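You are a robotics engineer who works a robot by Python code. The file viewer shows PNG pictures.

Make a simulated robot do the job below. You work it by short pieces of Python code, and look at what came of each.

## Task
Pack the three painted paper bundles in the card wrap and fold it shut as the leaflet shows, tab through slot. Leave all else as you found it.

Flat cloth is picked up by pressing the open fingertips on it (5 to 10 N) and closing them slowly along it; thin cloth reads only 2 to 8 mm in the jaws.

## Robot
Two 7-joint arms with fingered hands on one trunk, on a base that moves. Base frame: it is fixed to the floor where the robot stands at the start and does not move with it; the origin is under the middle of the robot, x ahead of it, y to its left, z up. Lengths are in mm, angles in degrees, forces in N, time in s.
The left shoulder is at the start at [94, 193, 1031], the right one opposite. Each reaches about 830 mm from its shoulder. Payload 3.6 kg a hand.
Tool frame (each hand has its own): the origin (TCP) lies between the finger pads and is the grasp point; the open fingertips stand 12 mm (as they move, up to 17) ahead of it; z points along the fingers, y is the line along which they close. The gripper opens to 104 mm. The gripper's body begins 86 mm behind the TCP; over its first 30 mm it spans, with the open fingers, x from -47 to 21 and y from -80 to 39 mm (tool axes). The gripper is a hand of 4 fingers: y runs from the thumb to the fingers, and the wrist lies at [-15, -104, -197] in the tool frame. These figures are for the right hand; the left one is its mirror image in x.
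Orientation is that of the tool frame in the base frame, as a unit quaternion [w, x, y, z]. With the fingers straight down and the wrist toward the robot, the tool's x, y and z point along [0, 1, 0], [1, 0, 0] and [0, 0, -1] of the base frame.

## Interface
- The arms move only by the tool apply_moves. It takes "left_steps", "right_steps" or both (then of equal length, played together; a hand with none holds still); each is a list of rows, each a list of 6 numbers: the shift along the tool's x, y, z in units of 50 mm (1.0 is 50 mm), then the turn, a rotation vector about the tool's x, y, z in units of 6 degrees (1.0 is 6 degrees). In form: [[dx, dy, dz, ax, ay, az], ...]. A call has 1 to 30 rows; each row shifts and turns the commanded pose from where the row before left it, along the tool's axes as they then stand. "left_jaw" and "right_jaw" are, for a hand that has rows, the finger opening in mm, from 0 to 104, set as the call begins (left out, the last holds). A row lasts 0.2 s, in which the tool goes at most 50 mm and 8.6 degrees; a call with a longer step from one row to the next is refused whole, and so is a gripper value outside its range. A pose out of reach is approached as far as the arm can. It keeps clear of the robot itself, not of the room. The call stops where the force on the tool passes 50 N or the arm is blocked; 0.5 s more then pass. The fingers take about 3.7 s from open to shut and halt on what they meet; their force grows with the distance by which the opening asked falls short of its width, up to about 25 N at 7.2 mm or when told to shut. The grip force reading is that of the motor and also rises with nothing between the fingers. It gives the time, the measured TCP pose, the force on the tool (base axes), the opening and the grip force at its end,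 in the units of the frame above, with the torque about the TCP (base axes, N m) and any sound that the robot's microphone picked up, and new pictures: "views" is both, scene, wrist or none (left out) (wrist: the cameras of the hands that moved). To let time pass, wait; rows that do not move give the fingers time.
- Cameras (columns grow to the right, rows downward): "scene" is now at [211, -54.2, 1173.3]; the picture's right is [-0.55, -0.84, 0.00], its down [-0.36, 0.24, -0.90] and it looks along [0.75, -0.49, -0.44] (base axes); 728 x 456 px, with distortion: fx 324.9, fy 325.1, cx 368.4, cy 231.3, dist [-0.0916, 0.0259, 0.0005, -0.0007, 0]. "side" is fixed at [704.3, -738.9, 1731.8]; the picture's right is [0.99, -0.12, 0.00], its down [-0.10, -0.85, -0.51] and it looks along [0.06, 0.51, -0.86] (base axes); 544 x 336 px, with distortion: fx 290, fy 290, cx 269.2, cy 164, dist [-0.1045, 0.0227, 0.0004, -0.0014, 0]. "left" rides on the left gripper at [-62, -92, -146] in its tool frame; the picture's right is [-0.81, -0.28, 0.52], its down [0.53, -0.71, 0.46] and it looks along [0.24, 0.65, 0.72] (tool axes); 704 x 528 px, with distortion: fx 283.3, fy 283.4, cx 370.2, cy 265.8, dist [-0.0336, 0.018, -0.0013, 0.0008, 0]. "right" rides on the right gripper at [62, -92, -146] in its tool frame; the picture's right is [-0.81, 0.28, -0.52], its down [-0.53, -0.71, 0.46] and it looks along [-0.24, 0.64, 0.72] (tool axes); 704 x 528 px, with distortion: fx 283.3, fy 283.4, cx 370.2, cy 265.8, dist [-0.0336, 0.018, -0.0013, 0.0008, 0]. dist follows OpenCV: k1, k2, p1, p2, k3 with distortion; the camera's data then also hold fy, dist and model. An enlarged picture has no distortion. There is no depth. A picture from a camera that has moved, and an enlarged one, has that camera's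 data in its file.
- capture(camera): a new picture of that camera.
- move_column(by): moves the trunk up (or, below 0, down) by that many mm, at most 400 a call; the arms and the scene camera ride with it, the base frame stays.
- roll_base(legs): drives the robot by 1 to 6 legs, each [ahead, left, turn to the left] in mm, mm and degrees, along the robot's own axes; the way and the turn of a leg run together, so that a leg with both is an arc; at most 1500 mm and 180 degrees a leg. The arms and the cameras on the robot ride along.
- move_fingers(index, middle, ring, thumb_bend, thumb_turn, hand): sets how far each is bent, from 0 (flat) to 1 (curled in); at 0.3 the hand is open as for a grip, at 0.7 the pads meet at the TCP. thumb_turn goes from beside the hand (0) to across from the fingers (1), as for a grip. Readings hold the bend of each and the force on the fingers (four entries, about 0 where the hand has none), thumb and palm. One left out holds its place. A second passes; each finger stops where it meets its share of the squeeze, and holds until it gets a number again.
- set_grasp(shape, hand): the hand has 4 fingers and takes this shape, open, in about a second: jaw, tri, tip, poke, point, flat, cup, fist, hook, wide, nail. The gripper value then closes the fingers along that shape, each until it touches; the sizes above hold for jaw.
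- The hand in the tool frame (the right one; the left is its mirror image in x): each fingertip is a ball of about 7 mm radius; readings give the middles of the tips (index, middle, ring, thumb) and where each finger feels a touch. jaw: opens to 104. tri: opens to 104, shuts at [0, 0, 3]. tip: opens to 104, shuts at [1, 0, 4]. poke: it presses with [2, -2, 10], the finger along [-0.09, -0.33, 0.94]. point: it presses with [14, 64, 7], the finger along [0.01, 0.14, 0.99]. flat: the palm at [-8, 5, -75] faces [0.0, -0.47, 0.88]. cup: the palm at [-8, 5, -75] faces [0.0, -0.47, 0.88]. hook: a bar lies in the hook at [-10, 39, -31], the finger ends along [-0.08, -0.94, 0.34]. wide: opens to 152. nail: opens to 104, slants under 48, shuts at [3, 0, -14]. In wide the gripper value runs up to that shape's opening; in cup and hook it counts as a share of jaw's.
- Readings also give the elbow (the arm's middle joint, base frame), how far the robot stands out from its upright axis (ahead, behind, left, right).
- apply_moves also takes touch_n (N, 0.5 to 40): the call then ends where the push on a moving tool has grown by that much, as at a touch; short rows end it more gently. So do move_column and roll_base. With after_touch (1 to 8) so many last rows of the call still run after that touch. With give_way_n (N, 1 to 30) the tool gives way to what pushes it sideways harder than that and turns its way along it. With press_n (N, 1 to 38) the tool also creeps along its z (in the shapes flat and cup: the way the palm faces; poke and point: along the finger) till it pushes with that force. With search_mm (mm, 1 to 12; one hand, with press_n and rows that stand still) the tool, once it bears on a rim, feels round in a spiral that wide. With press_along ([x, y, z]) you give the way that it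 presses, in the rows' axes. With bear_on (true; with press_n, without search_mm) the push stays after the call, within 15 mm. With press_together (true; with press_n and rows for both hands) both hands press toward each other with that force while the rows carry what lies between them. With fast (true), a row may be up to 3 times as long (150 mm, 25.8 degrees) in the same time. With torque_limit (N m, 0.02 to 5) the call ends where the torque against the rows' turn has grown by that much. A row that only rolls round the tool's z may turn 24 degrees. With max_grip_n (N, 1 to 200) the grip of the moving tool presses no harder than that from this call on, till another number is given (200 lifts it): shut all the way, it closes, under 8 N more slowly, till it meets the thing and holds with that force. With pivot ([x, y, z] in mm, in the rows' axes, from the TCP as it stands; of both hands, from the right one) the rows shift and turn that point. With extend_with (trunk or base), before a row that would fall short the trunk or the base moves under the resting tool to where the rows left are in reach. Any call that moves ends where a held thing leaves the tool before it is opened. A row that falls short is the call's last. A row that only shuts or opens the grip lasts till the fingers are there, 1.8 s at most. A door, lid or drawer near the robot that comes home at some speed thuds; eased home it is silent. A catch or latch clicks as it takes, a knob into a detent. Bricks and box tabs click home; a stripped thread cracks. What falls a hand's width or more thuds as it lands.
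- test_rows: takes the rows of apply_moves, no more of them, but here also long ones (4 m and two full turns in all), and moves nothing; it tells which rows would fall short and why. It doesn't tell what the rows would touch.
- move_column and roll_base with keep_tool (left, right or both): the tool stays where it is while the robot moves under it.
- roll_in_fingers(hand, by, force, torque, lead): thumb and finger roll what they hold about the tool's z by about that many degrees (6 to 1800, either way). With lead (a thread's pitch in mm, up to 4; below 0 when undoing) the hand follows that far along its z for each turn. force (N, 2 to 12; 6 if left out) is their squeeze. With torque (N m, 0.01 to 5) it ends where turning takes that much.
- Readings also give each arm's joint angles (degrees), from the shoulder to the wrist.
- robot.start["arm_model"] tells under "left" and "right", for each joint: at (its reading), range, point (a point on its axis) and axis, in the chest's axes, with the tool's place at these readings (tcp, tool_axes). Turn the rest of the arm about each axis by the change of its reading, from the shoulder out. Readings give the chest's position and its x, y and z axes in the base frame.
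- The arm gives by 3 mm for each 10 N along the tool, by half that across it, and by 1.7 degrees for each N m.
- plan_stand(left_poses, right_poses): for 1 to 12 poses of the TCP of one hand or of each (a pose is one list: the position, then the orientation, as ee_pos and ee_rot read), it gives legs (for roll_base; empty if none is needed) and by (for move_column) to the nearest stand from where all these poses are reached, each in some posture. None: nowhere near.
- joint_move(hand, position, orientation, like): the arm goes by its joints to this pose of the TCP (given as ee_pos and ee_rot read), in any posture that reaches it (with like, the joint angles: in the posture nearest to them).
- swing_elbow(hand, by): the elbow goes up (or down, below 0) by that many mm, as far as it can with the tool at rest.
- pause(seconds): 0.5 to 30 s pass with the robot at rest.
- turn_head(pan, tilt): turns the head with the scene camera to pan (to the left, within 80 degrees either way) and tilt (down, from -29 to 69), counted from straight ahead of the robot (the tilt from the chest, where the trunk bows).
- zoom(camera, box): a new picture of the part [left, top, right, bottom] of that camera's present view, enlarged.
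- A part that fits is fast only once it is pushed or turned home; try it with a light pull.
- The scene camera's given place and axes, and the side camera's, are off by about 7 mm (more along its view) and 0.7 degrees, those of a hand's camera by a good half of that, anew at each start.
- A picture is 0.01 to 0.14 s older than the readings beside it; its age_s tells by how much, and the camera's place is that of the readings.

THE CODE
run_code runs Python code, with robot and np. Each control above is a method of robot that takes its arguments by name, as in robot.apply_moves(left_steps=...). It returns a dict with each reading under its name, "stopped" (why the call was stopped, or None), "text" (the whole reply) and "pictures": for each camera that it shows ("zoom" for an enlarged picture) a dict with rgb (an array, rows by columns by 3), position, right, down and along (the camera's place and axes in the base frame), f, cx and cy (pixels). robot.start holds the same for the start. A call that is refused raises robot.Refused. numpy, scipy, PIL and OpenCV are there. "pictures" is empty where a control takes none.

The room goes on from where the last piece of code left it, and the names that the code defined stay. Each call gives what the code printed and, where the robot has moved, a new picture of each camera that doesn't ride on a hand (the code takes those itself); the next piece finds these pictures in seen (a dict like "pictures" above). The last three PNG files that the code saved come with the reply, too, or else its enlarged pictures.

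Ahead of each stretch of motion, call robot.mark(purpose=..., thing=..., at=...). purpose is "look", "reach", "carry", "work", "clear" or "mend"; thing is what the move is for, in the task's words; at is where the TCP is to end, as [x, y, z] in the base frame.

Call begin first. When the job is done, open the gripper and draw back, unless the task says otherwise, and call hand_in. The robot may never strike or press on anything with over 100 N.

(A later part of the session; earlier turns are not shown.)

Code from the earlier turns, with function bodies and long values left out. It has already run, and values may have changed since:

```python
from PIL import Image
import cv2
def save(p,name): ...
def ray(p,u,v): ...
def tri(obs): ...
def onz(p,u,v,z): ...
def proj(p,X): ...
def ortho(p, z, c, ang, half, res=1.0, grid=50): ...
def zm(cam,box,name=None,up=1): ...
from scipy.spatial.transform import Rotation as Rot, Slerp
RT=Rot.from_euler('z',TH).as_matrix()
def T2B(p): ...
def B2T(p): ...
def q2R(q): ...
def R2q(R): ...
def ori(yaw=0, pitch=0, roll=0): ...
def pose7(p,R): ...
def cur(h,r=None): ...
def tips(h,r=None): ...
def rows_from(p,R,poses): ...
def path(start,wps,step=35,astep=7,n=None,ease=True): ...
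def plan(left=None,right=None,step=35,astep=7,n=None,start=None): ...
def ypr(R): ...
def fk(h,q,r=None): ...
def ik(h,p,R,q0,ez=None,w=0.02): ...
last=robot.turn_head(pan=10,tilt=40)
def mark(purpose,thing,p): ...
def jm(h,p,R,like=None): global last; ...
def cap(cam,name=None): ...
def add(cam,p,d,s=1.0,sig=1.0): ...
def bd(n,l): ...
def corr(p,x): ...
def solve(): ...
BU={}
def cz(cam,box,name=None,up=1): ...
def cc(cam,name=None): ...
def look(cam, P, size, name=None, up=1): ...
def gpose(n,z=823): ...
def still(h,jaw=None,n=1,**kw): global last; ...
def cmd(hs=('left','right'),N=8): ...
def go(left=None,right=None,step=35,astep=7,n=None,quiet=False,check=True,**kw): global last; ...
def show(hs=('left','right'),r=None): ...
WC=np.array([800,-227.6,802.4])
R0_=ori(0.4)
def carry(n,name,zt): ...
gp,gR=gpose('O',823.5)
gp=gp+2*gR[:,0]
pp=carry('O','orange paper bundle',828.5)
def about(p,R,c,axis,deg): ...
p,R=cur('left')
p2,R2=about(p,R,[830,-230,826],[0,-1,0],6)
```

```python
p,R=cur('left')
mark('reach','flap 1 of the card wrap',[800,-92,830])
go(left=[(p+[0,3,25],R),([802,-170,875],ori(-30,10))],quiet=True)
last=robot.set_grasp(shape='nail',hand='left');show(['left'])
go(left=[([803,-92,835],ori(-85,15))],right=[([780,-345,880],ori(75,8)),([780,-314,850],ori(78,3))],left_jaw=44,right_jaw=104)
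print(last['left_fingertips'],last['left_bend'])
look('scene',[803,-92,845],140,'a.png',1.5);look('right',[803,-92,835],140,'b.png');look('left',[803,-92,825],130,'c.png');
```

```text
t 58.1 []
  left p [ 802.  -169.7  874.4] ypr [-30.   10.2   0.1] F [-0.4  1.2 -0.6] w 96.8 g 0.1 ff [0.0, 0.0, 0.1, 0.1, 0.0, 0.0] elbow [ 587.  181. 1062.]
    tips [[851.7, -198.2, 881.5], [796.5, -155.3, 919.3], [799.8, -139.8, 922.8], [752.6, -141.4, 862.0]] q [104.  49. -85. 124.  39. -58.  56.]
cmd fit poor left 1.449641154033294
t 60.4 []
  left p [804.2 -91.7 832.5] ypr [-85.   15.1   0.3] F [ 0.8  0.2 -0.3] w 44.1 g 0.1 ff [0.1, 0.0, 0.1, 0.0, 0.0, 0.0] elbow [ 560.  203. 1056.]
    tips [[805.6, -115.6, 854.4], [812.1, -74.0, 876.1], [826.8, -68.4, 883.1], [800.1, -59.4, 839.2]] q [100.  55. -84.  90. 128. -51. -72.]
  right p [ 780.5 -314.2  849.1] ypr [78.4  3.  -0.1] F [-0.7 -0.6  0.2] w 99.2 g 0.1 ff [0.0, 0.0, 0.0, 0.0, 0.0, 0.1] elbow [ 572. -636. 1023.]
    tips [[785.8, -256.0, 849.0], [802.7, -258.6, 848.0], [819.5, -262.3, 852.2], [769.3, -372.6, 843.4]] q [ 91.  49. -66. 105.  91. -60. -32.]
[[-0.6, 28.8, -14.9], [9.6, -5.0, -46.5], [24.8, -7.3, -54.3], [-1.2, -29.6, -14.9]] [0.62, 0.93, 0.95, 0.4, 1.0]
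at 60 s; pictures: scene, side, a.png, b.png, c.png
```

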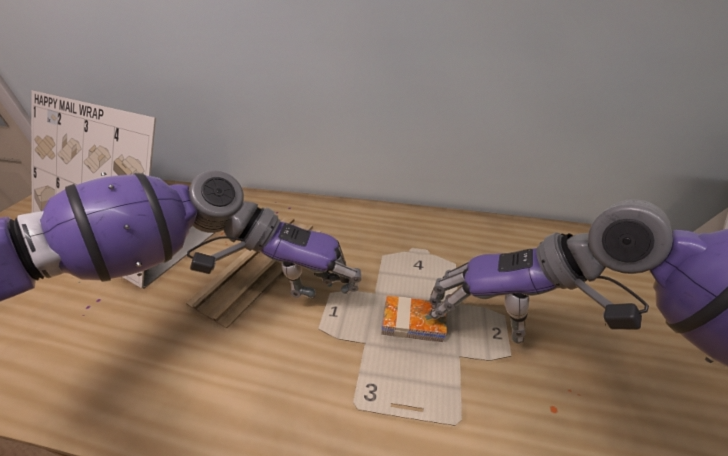

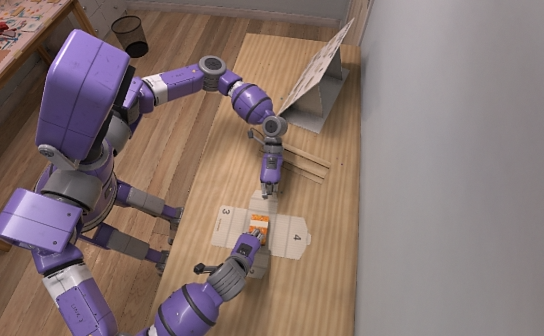

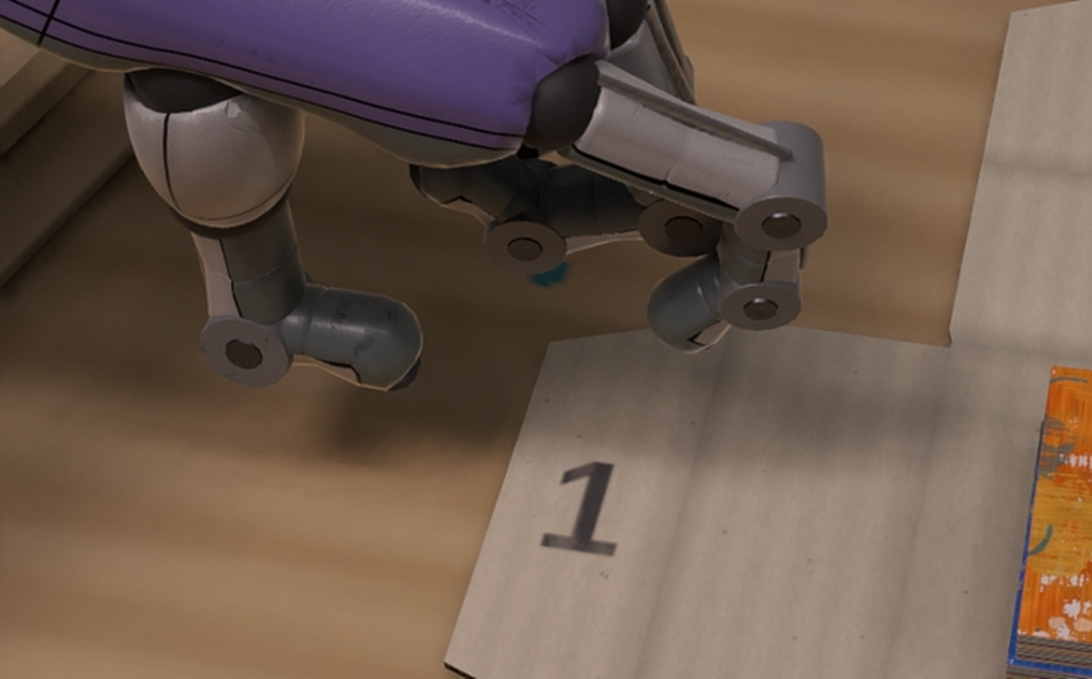

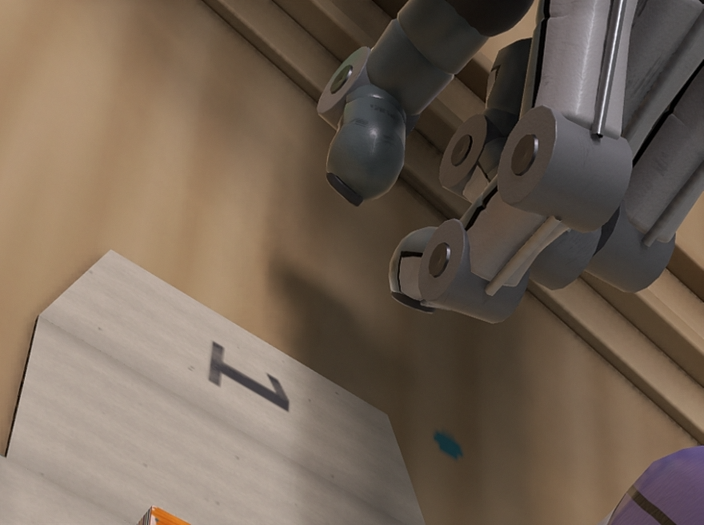

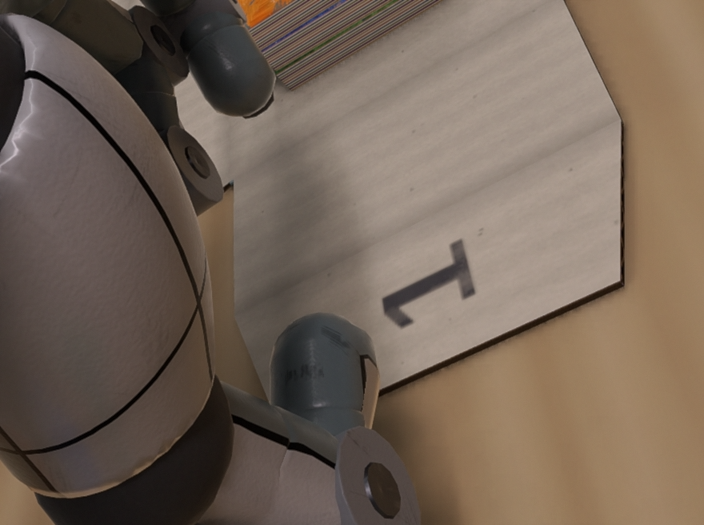

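```python
A=look('scene',[803,-92,845],140);B=look('right',[803,-92,835],140);Cc=look('left',[803,-92,825],130)
p,R=cur('left')
for n,o in {'thumbIP':[(A,243/1.5,354/1.5),(B,342,78),(Cc,381,490)],'idxDIP':[(A,759/1.5,308/1.5),(B,440,258)],'idxPIP':[(A,780/1.5,223/1.5),(B,524,153)],'thumb ball':[(A,385/1.5,343/1.5),(B,365,160),(Cc,322,363)],'nail':[(A,413/1.5,372/1.5),(B,344,188)],'idx ball':[(A,683/1.5,316/1.5),(Cc,238,80)],'idx nail':[(A,688/1.5,352/1.5),(Cc,262,110)]}.items():
    X,e=tri(o);X=B2T(X);print(n,X,e,'tool',R.T@(X-p))
T=tips('left')
look('scene',T[3],40,'a.png',1.5);look('right',T[3],40,'b.png',1.5);look('left',T[0],40,'c.png',1.5);
```

```text
thumbIP [792.8 -37.5 842.5] [0.9, 0.5, 0.6] tool [ -6.6 -50.4 -24. ]
idxDIP [ 800.9 -130.6  864.3] [0.2, 0.2] tool [ -6.6  45.4 -20.7]
idxPIP [ 798.6 -135.4  889.3] [0.1, 0.1] tool [ -9.2  56.4 -43.6]
thumb ball [800.9 -61.1 840.8] [0.8, 0.3, 0.8] tool [ -0.5 -27.5 -16. ]
nail [799.5 -65.6 834.8] [0.3, 0.3] tool [ -2.4 -24.9  -9.1]
idx ball [ 804.  -116.2  856.8] [1.0, 1.0] tool [ -2.3  29.9 -17.1]
idx nail [ 804.7 -116.6  847.2] [1.7, 1.7] tool [-1.6 27.8 -7.7]
at 60 s; pictures: a.png, b.png, c.png
```

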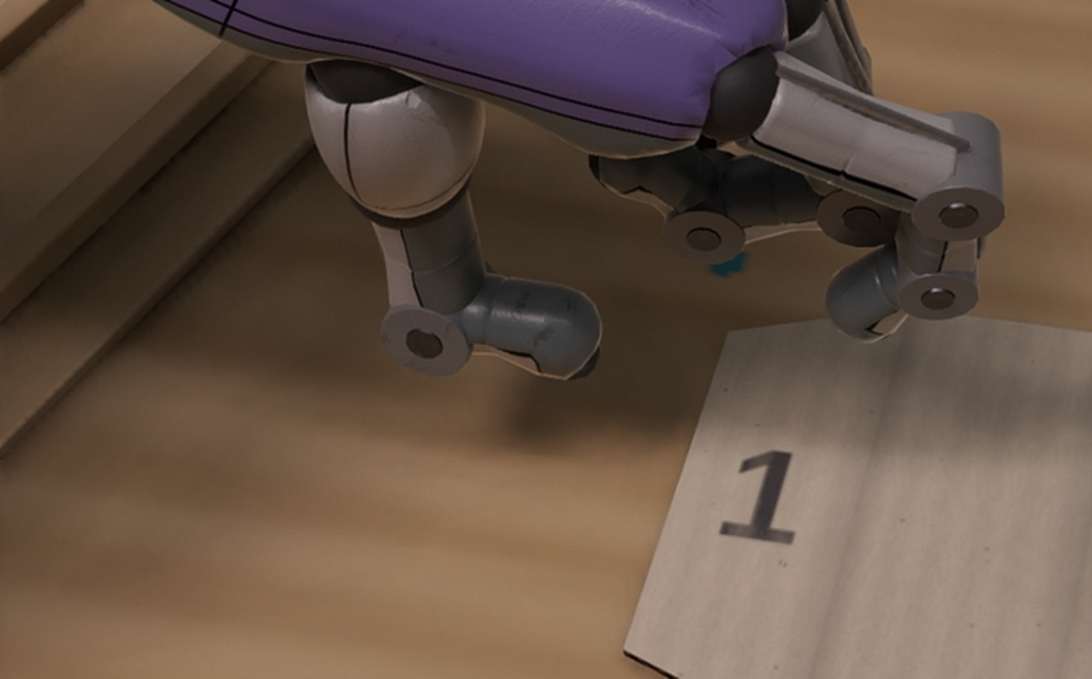

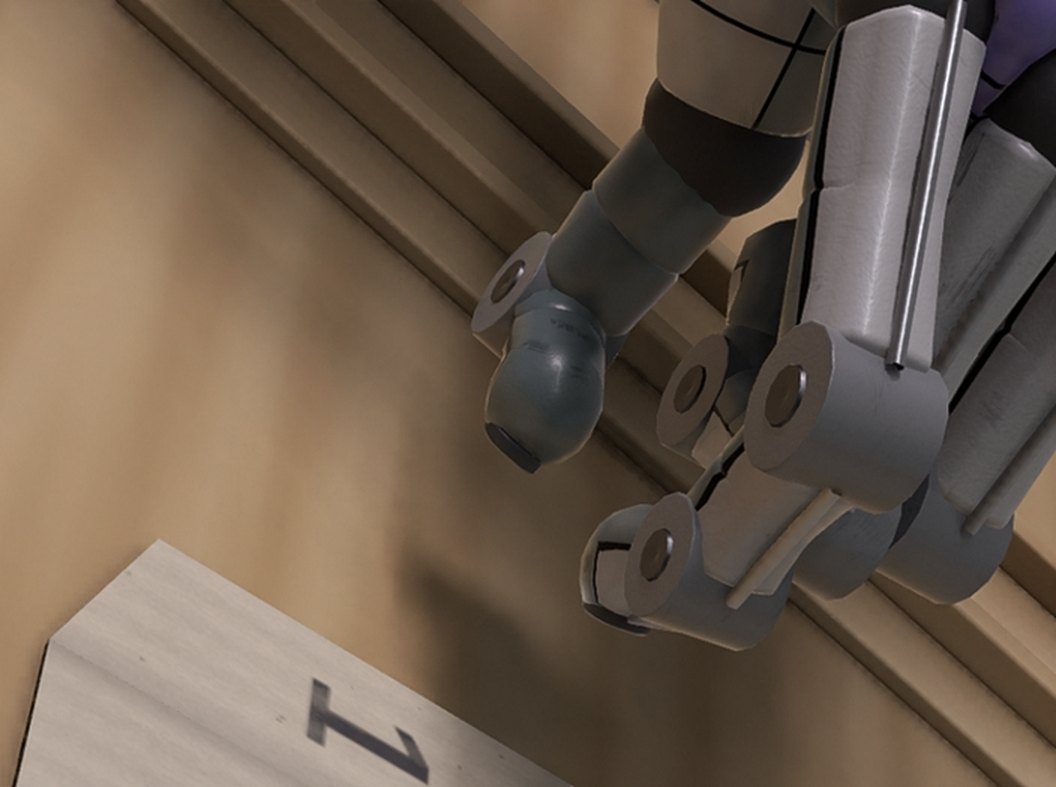

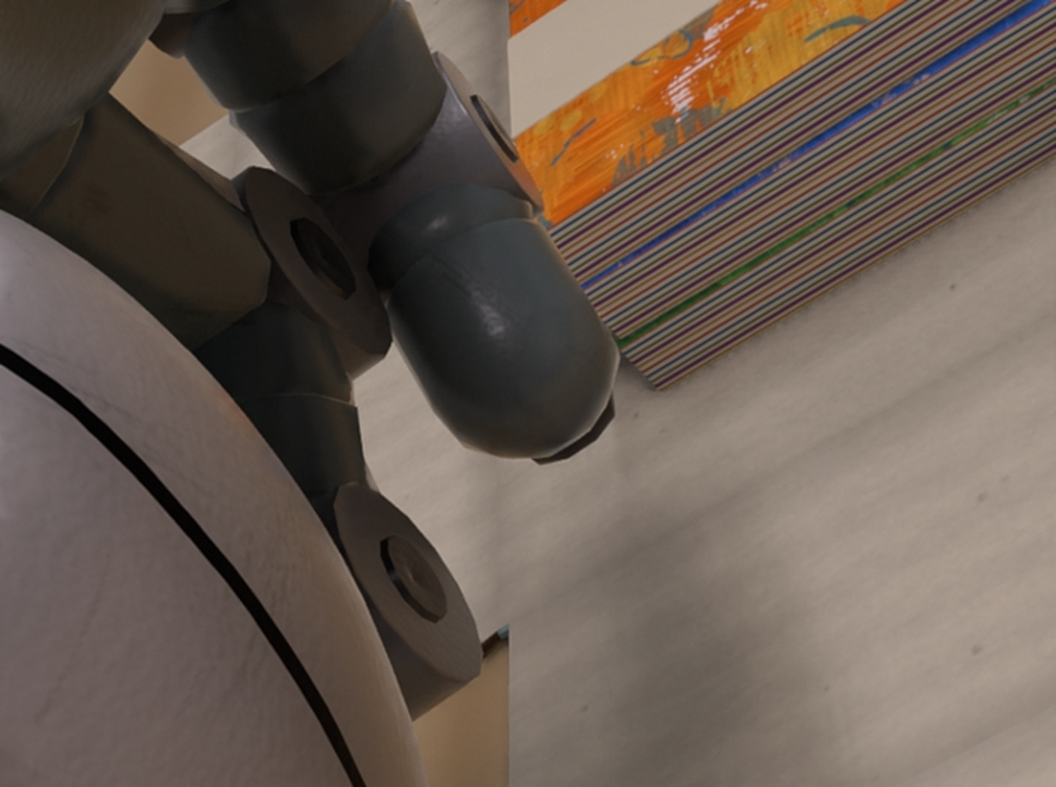

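```python
def dn(h): return [float(x) for x in cur(h)[1].T@[0,0,-1]]
def at_tip(h,i,P,R,loc=None):
    loc=np.array(last[h+'_fingertips'][i] if loc is None else loc)
    return (np.array(P,float)-R@loc,R)
RL=ori(-85,4)
mark('reach','paper bundles in the card wrap',[783,-314,835])
go(left=[at_tip('left',3,[800,-65,818],RL)],right=[([783,-314,838],ori(78,2))],step=10,quiet=True)
still('right',None,4,press_n=4,bear_on=True,press_along=dn('right'))
mark('reach','flap 1 of the card wrap',at_tip('left',3,[800,-65,809],RL)[0])
go(left=[at_tip('left',3,[800,-65,804],RL)],step=2,touch_n=1.5)
show(['right'])
T=tips('left')
look('scene',T[3],60,'a.png');look('right',T[3],60,'b.png');look('left',T[3],60,'c.png');
```

```text
cmd fit poor left 1.0019478801805608
t 62.5 []
  right p [ 783.2 -313.1  833.1] ypr [78.4  2.5 -0.6] F [ 0.1 -0.2  1.8] w 99.1 g 0.1 ff [0.0, 4.3, 0.0, 0.1, 0.0, 0.0] elbow [ 573. -632. 1020.]
    tips [[788.5, -254.9, 832.5], [805.4, -257.5, 831.6], [822.2, -261.2, 835.9], [772.0, -371.6, 827.9]] q [ 91.  48. -68. 104.  90. -58. -33.]
    touch [None, [803.6, -253.2, 824.9], None, None]
cmd fit poor left 0.9304484929999207
t 64.4 ["stopped in row 7 (left hand): the force on the tool changed by as much as was asked; the commanded pose now lies on the row's line, as far along as the tool got"]
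  left p [803.1 -95.2 796. ] ypr [-85.    4.3  -0.3] F [ 0.2  0.4 -0.1] w 44.1 g 0.0 ff [0.0, 0.0, 0.1, 0.0, 0.0, 0.0] elbow [ 579.  188. 1056.]
    tips [[805.0, -122.8, 813.0], [812.1, -86.0, 842.0], [827.0, -81.8, 849.5], [799.3, -64.8, 808.6]] q [103.  50. -90.  90. 115. -50. -61.]
t 64.4 ["stopped in row 7 (left hand): the force on the tool changed by as much as was asked; the commanded pose now lies on the row's line, as far along as the tool got"]
  right p [ 782.7 -312.9  833.5] ypr [78.5  2.7 -0.5] F [-0.9 -1.2  5.1] w 99.1 g 0.1 ff [0.0, 4.1, 0.0, 0.1, 0.0, 0.0] elbow [ 572. -636. 1021.]
    tips [[787.9, -254.7, 833.1], [804.8, -257.3, 832.2], [821.6, -260.9, 836.5], [771.6, -371.4, 828.1]] q [ 91.  48. -68. 104.  90. -58. -33.]
    touch [None, [803.6, -253.7, 824.1], None, None]
at 64 s; pictures: scene, side, a.png, b.png, c.png
```

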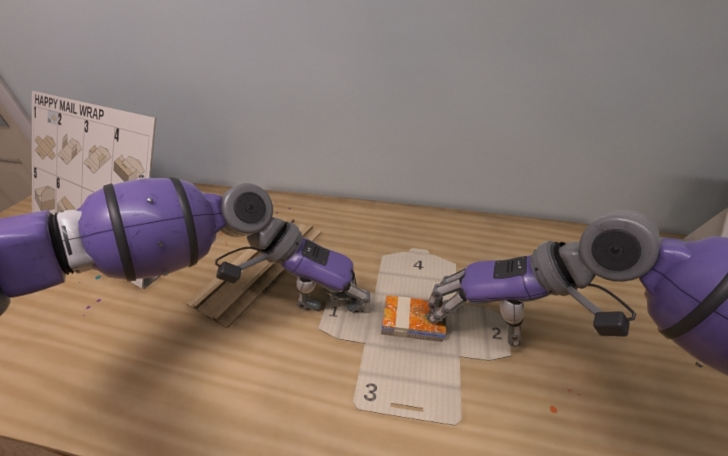

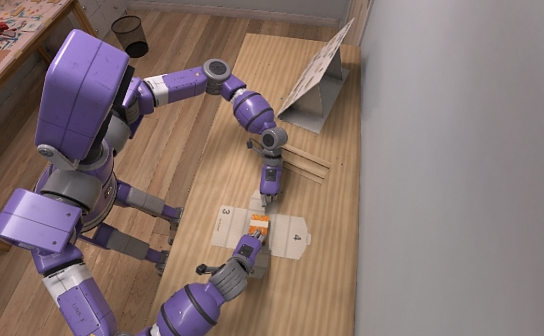

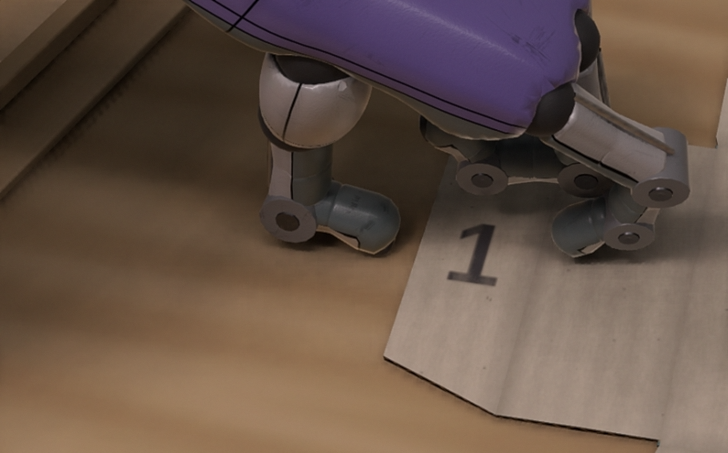

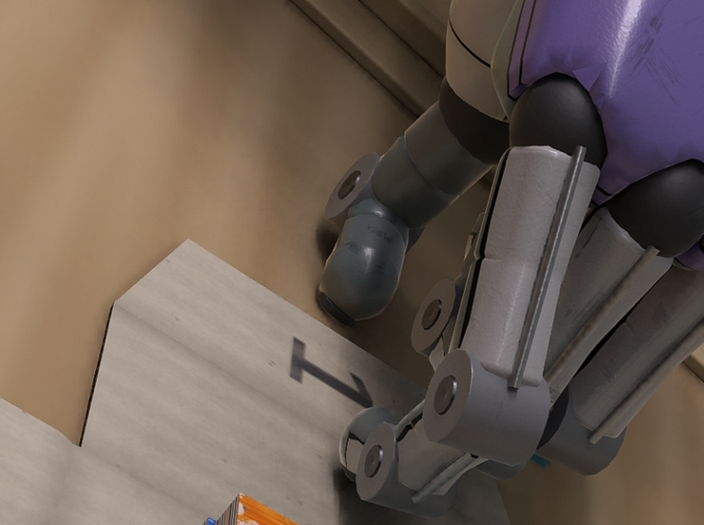

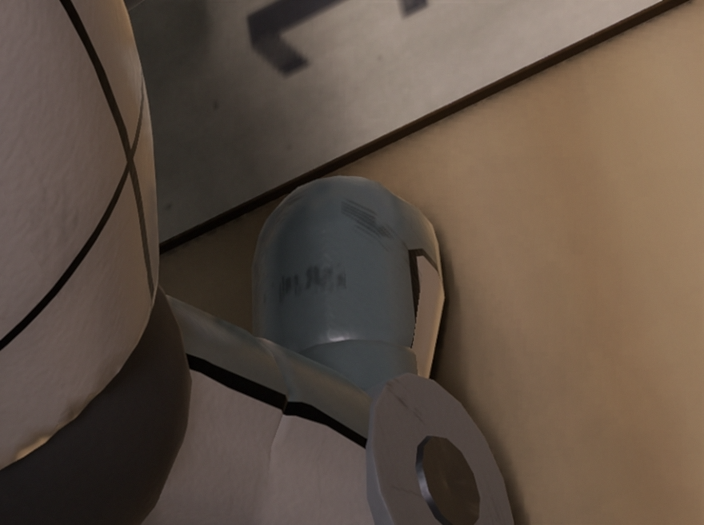

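```python
def rel(h,ds,**kw):
    # rows of plain shifts given in the table frame
    global last
    R=cur(h)[1]
    last=robot.apply_moves(**{h+'_steps':[[float(x) for x in R.T@np.array(d,float)/50]+[0,0,0] for d in ds]},**kw);show([h])
mark('work','flap 1 of the card wrap',cur('left')[0]+[0,-12,0])
rel('left',[[0,0,0]]+[[0,-2,0]]*6,press_n=2,press_along=dn('left'))
show(['right'])
T=tips('left')
look('scene',T[3],60,'a.png');look('right',T[3],60,'b.png');look('left',T[3],60,'c.png');
```

```text
t 66.3 []
  left p [ 804.2 -106.2  796. ] ypr [-85.    4.   -0.2] F [-0.8  3.2  3.6] w 44.5 g 0.1 ff [0.0, 0.1, 0.1, 0.0, 5.7, 0.0] elbow [ 586.  182. 1058.]
    tips [[806.1, -133.8, 812.9], [813.2, -97.1, 842.0], [828.1, -92.9, 849.6], [800.2, -74.3, 807.9]] q [104.  49. -90.  90. 114. -50. -59.]
    touch [None, None, None, [800.9, -78.1, 801.0]]
t 66.3 []
  right p [ 782.9 -313.2  833.1] ypr [78.3  2.6 -0.5] F [0.8 0.  3.8] w 99.0 g 0.1 ff [0.0, 3.7, 0.0, 0.0, 0.1, 0.1] elbow [ 572. -636. 1021.]
    tips [[788.2, -255.0, 832.6], [805.1, -257.6, 831.7], [821.9, -261.3, 836.0], [771.7, -371.6, 827.8]] q [ 91.  48. -68. 104.  90. -58. -33.]
    touch [None, [803.7, -253.9, 825.1], None, None]
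at 66 s; pictures: scene, side, a.png, b.png, c.png
```

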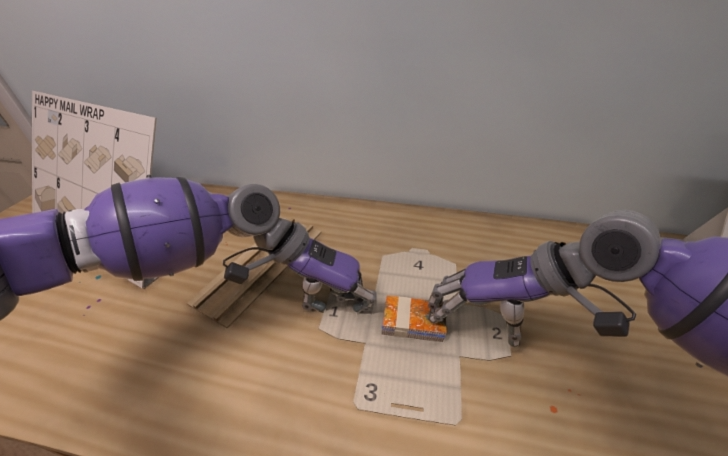

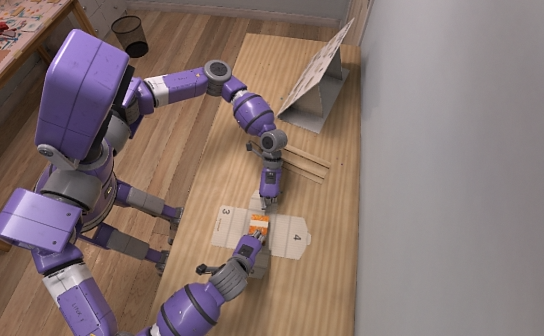

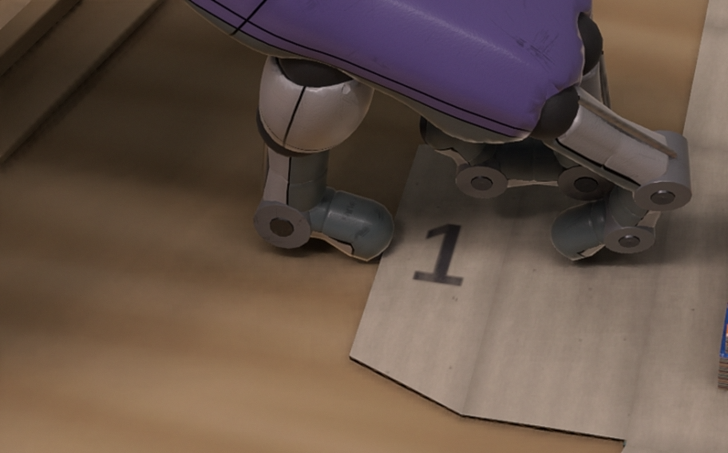

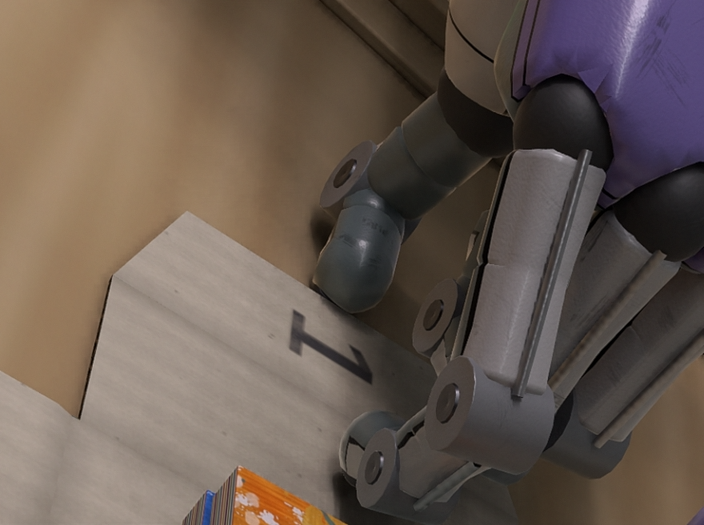

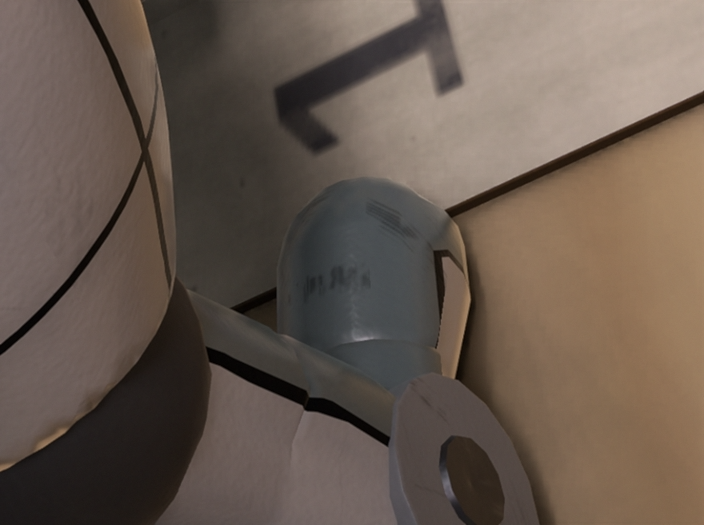

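```python
mark('work','flap 1 of the card wrap',cur('left')[0]+[0,-3,15])
rel('left',[[0,-0.4,1.5],[0,-0.3,1.5],[0,-0.3,2],[0,-0.4,3],[0,-0.6,4],[0,-1.0,4]])
show(['right'])
T=tips('left')
look('scene',T[3]+[0,-30,0],160,'a.png');look('right',T[3],130,'b.png');look('left',T[3],60,'c.png');
```

```text
t 67.9 []
  left p [ 803.6 -109.5  809.8] ypr [-85.    4.   -0.1] F [ 1.1  3.6 -0.1] w 44.1 g 0.0 ff [0.0, 0.1, 0.0, 0.1, 3.2, 0.1] elbow [ 587.  182. 1064.]
    tips [[805.4, -137.1, 826.7], [812.5, -100.4, 855.8], [827.4, -96.3, 863.4], [799.9, -78.6, 822.9]] q [105.  49. -90.  92. 113. -50. -57.]
    touch [None, None, None, [803.3, -84.3, 814.2]]
t 67.9 []
  right p [ 783.  -313.6  833.3] ypr [78.3  2.6 -0.5] F [-0.6 -0.8  4.5] w 99.0 g 0.0 ff [0.0, 4.3, 0.1, 0.0, 0.0, 0.1] elbow [ 571. -635. 1020.]
    tips [[788.3, -255.4, 832.8], [806.4, -257.8, 831.9], [822.0, -261.6, 836.2], [771.8, -372.0, 828.0]] q [ 91.  48. -68. 104.  90. -58. -33.]
    touch [None, [803.1, -254.7, 824.5], None, None]
at 68 s; pictures: scene, side, a.png, b.png, c.png
```

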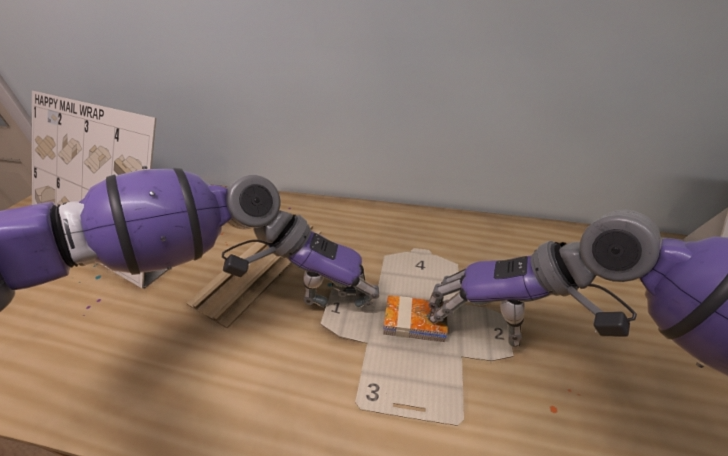

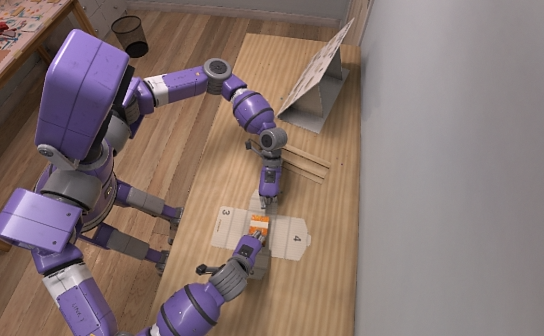

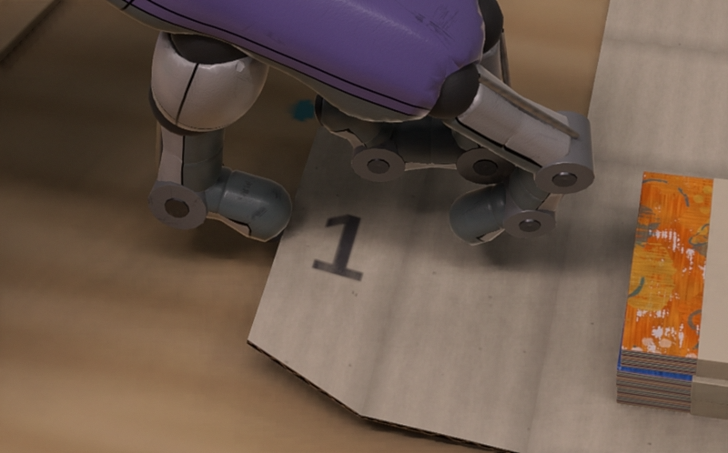

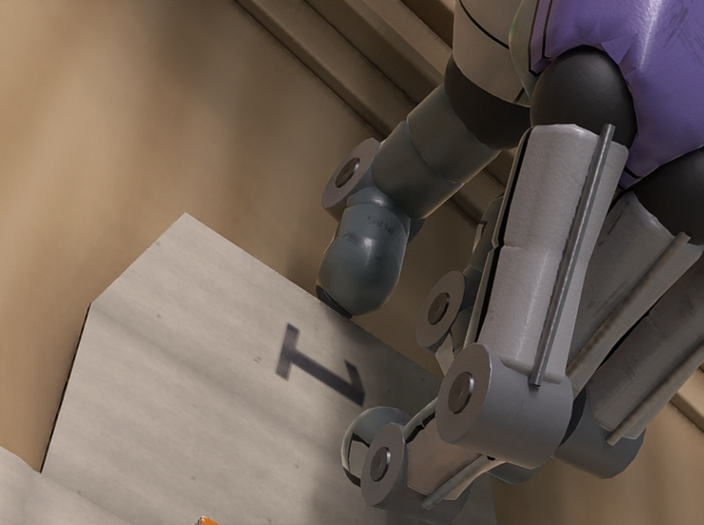

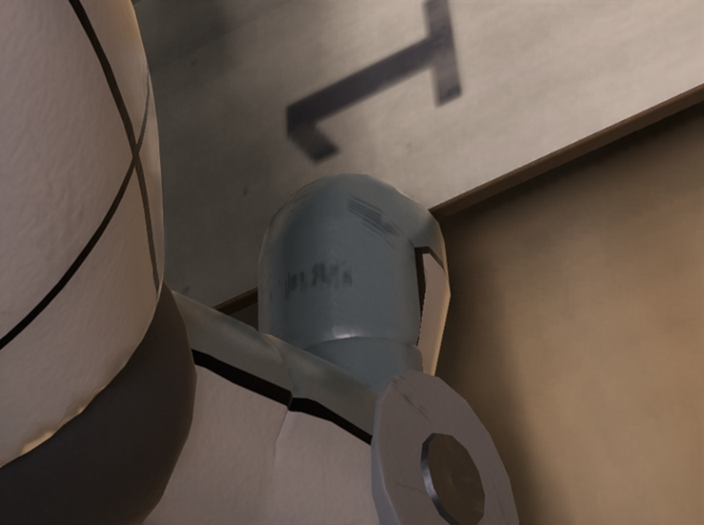

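```python
from scipy.ndimage import map_coordinates, gaussian_filter
from scipy.optimize import minimize
ZH=801.7
W=dict(u=800.,v=-230.5,yaw=0.4,w1=10,l1=3,w2=0,l2=0,w3=0,l3=0,w4=0,l4=0,t=0)
FL={1:(np.array([0,1,0.]),71,43,35),2:(np.array([0,-1,0.]),71,43,35),3:(np.array([-1,0,0.]),50,47,51),4:(np.array([1,0,0.]),50,48.5,63.5)}
UP=np.array([0,0,1.])
def fp(W,k,seg,s,lat,n=0):
    # point on flap k, segment seg (0 wall,1 lid,2 tab), s along it, lat sideways, n toward the printed face
    o,h,a,b=FL[k];side=np.cross(UP,o)
    angs=np.radians(np.cumsum([W['w%d'%k],W['l%d'%k],W['t']]))
    P=o*h
    for i in range(seg): P=P+(a,b)[i]*(o*np.cos(angs[i])+UP*np.sin(angs[i]))
    A=angs[seg];P=P+s*(o*np.cos(A)+UP*np.sin(A))+lat*side+n*(-o*np.sin(A)+UP*np.cos(A))
    c,s_=np.cos(np.radians(W['yaw'])),np.sin(np.radians(W['yaw']))
    return np.array([W['u']+c*P[0]-s_*P[1],W['v']+s_*P[0]+c*P[1],ZH+P[2]])
def outline(k):
    if k in(1,2): h=[(0,0,48.5),(0,43,48.5),(1,35,37)]
    elif k==3: h=[(0,0,71),(0,47,71),(1,43,71),(1,51,63.5)]
    else: h=[(0,0,71),(0,48.5,71),(1,46,71),(1,63.5,30),(2,0,20),(2,7,20),(2,13.5,15)]
    return h+[(a,b,-c) for a,b,c in h[::-1]]
SLOT=[(1,35.5,21.5),(1,40.3,21.5),(1,40.3,-21.5),(1,35.5,-21.5),(1,35.5,21.5)]
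def lines(W,ks=(1,2,3,4),creases=True):
    L=[]
    for k in ks:
        L.append(np.array([fp(W,k,*x) for x in outline(k)]))
        if k==3: L.append(np.array([fp(W,3,*x) for x in SLOT]))
        if creases:
            w=48.5 if k<3 else 71
            for sg in (0,1): L.append(np.array([fp(W,k,sg,0,w),fp(W,k,sg,0,-w)]))
    return L
def overlay(p,W,up=1.0,ks=(1,2,3,4)):
    im=cv2.resize(p['rgb'],None,fx=up,fy=up,interpolation=cv2.INTER_CUBIC);im=np.clip(255*(im/255.)**0.8,0,255).astype(np.uint8);ov=im.copy()
    for l in lines(W,ks):
        if (((l@RT.T)-p['position'])@p['along']).min()<10: continue
        uv=(proj(p,l@RT.T)+0.5)*up-0.5
        cv2.polylines(ov,[np.round(uv*16).astype(np.int32)],False,(0,255,255),1,cv2.LINE_AA,4)
    return cv2.addWeighted(im,0.5,ov,0.5,0)
def fitW(W,keys,views,ks=(1,2,3,4),sigs=(6,3,1.5)):
    W=dict(W)
    for sg in sigs:
        G=[]
        for p in views:
            g=np.log(p['rgb'].astype(np.float32)+15);g=cv2.GaussianBlur(g,(0,0),0.8)
            m=np.sqrt((cv2.Sobel(g,-1,1,0)**2+cv2.Sobel(g,-1,0,1)**2).sum(2));m=np.minimum(m,0.7)
            G.append(gaussian_filter(m,sg))
        def f(x):
            w=dict(W);w.update(zip(keys,x));P=[]
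            for l in lines(w,ks,False):
                for a,b in zip(l[:-1],l[1:]):
                    n=max(2,int(round(np.linalg.norm(b-a)/3)));P.append(a+(b-a)*((np.arange(n)+.5)/n)[:,None])
            P=np.vstack(P)@RT.T
            return -sum(map_coordinates(g,proj(p,P).T[::-1],order=1).sum() for g,p in zip(G,views))
        x0=np.array([W[k] for k in keys],float)
        s=minimize(f,x0,method='Nelder-Mead',options=dict(initial_simplex=np.vstack([x0,x0+np.diag([1 if k in('u','v') else .5 if k=='yaw' else 3 for k in keys])]),xatol=0.05,fatol=1e-3))
        W.update(zip(keys,[round(float(x),1) for x in s.x]))
    return W
def tile(ims,name):
    H=max(i.shape[0] for i in ims)
    Image.fromarray(np.hstack([np.pad(i,((0,H-i.shape[0]),(0,0),(0,0))) for i in ims])).save(name)
V=[look('scene',WC+[-20,0,0],420),look('side',WC+[0,0,0],520),look('left',[790,-140,810],260),look('right',[780,-150,810],260)]
W=fitW(W,['u','v','yaw','w1','l1'],V);print(W)
tile([overlay(p,W) for p in V[:2]],'a.png');tile([overlay(p,W) for p in V[2:]],'b.png')
print(fp(W,1,1,35,0),fp(W,1,0,0,0))
```

```text
{'u': 800.2, 'v': -231.0, 'yaw': 0.2, 'w1': 4.3, 'l1': 13.0, 'w2': 0, 'l2': 0, 'w3': 0, 'l3': 0, 'w4': 0, 'l4': 0, 't': 0}
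[799.7 -83.7 815.3] [ 800.  -160.   801.7]
at 68 s; pictures: a.png, b.png
```

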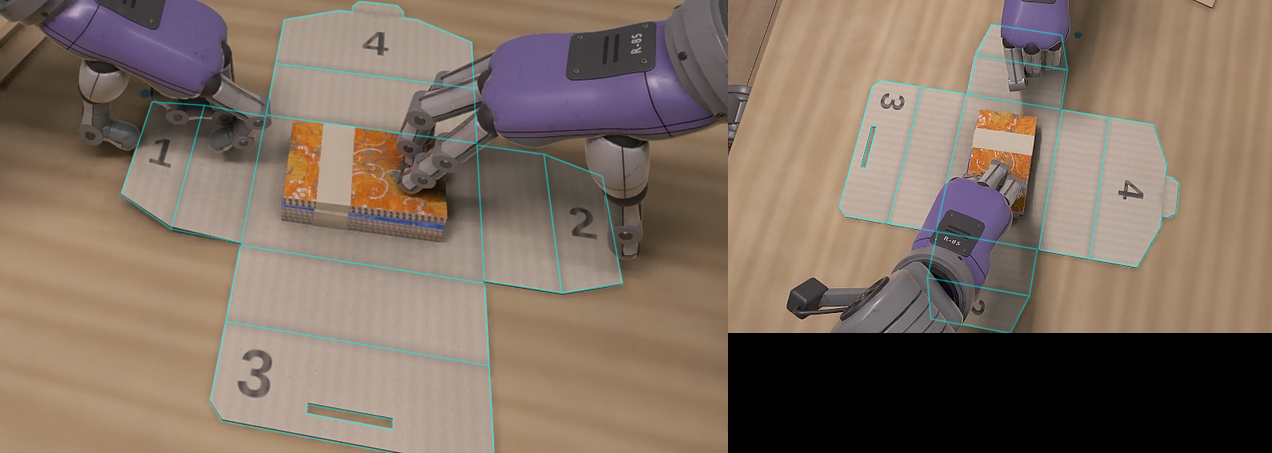

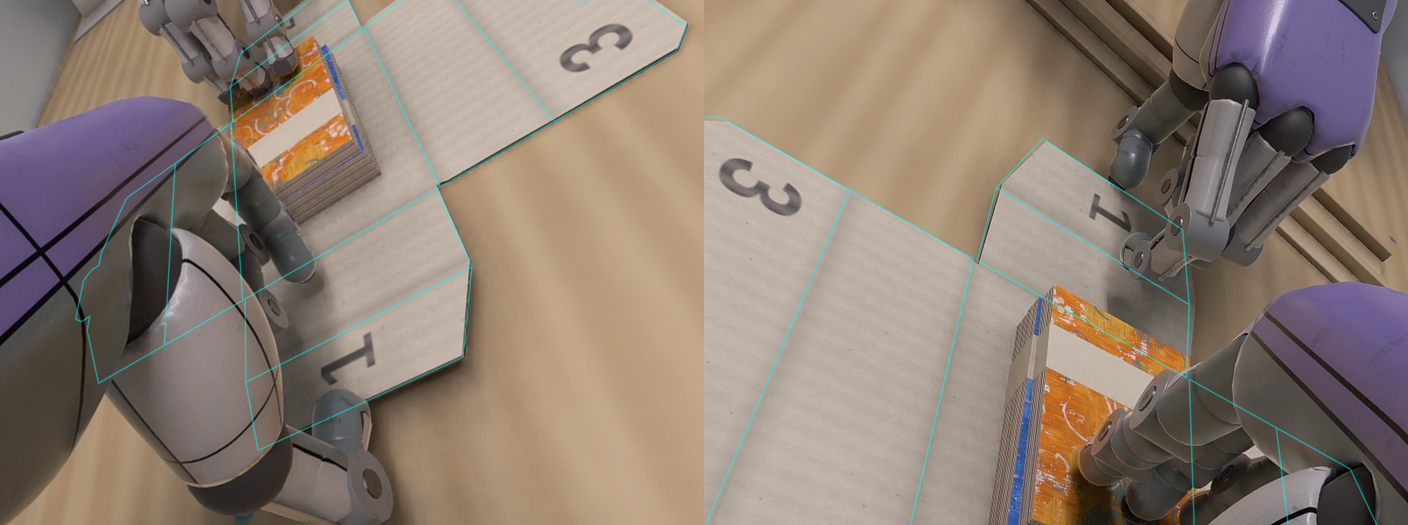

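```python
p0,R0=cmd(['left'])['left']
H=fp(W,1,0,0,0);E0=fp(W,1,1,35,0)
wp=[]
a0=np.degrees(np.arctan2(E0[2]-H[2],E0[1]-H[1]));r0=np.linalg.norm(E0-H)
for t in np.linspace(0,1,13)[1:]:
    a=np.radians(a0+(55-a0)*t);r_=r0-0.7*t
    E=H+[E0[0]-H[0],r_*np.cos(a),r_*np.sin(a)]
    p,R=about(p0,R0,E0,[1,0,0],18*t);wp.append((p+E-E0,R))
mark('work','flap 1 of the card wrap',wp[-1][0])
last=robot.apply_moves(left_steps=rows_from(p0,R0,wp));show()
def views(cL,cR,sz=260): return [look('scene',WC+[-20,0,10],420),look('side',WC+[0,0,0],460),look('left',cL,sz),look('right',cR,sz)]
def showW(V,ks=(1,2,3,4)):
    print(W);tile([overlay(V[0],W,1,ks),overlay(V[1],W,1.36,ks)],'a.png');tile([overlay(p,W,1,ks) for p in V[2:]],'b.png')
V=views([790,-150,820],[780,-150,820])
W.update(w1=46,l1=20);W=fitW(W,['u','v','yaw','w1','l1'],V);showW(V)
```

```text
cmd fit poor left 0.8361674559675283
t 70.8 []
  left p [ 803.7 -140.2  852.8] ypr [-84.5 -13.6   1.3] F [ 0.  -0.1 -0.2] w 44.1 g 0.1 ff [0.0, 0.0, 0.0, 0.1, 0.1, 0.0] elbow [ 631.  143. 1111.]
    tips [[805.8, -171.7, 860.5], [812.7, -145.5, 899.4], [827.6, -143.8, 907.8], [799.8, -114.8, 874.7]] q [119.  39. -98.  96.  99. -60. -32.]
  right p [ 783.  -313.4  832.9] ypr [78.3  2.6 -0.5] F [ 0.7 -0.4  4.4] w 98.9 g 0.0 ff [0.1, 3.6, 0.0, 0.1, 0.0, 0.1] elbow [ 571. -635. 1020.]
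    tips [[788.3, -255.2, 832.4], [805.8, -257.6, 832.2], [822.0, -261.5, 835.8], [771.7, -371.8, 827.6]] q [ 91.  48. -68. 104.  90. -58. -33.]
    touch [None, [803.9, -254.4, 824.6], None, None]
{'u': 800.3, 'v': -231.7, 'yaw': 0.1, 'w1': 38.4, 'l1': 25.9, 'w2': 0, 'l2': 0, 'w3': 0, 'l3': 0, 'w4': 0, 'l4': 0, 't': 0}
at 71 s; pictures: scene, side, a.png, b.png
```

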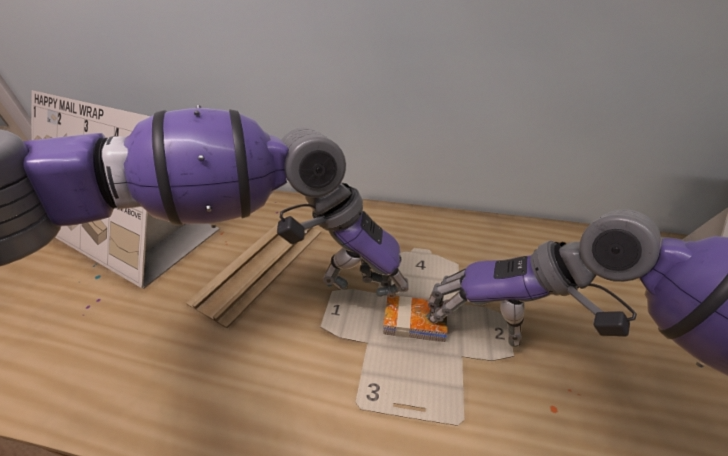

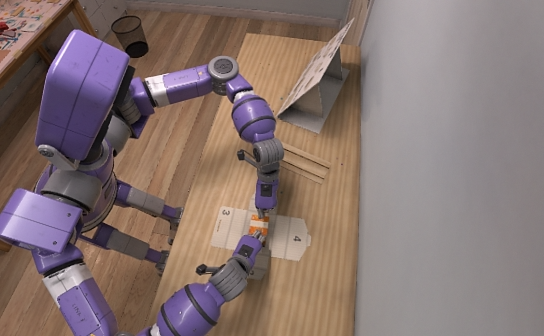

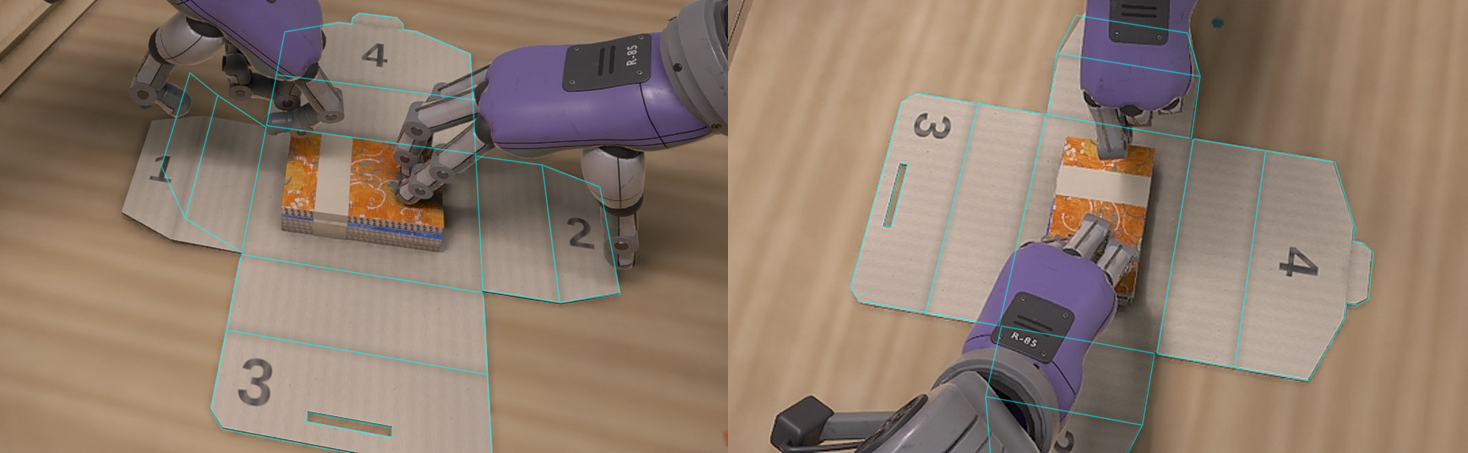

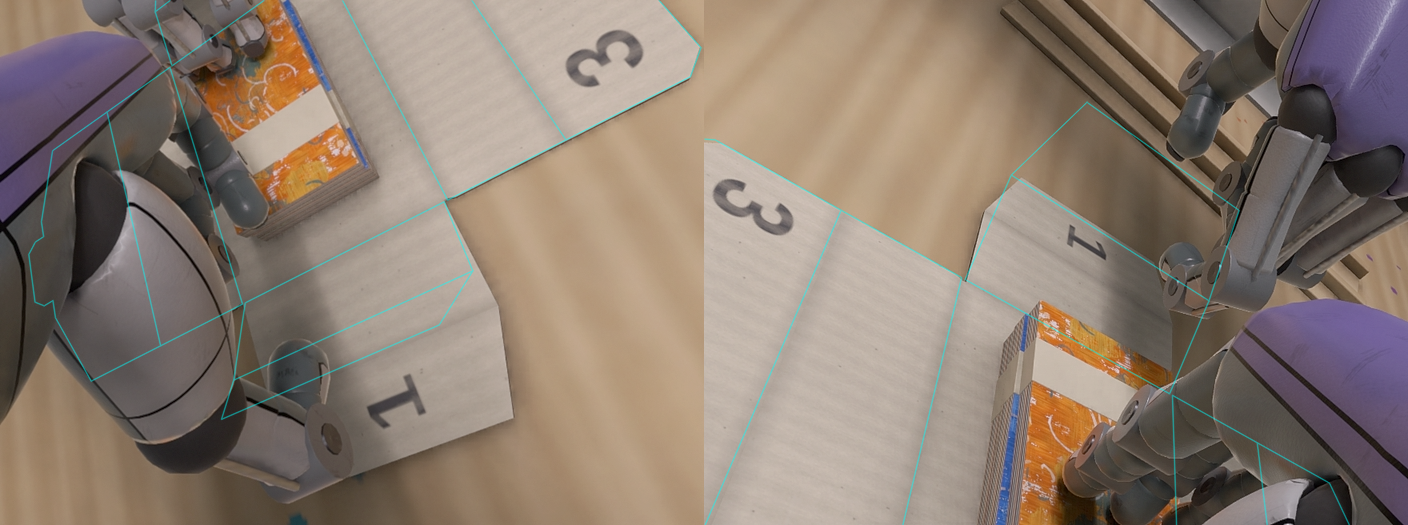

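```python
W.update(w1=5,l1=5);W=fitW(W,['u','v','yaw','w1','l1'],V);showW(V)
print(fp(W,1,1,35,0))
look('scene',[790,-110,810],130,'c.png',1.5);
```

```text
{'u': 800.5, 'v': -231.5, 'yaw': 0.1, 'w1': 3.7, 'l1': -1.3, 'w2': 0, 'l2': 0, 'w3': 0, 'l3': 0, 'w4': 0, 'l4': 0, 't': 0}
[800.2 -82.6 805.9]
at 71 s; pictures: a.png, b.png, c.png
```

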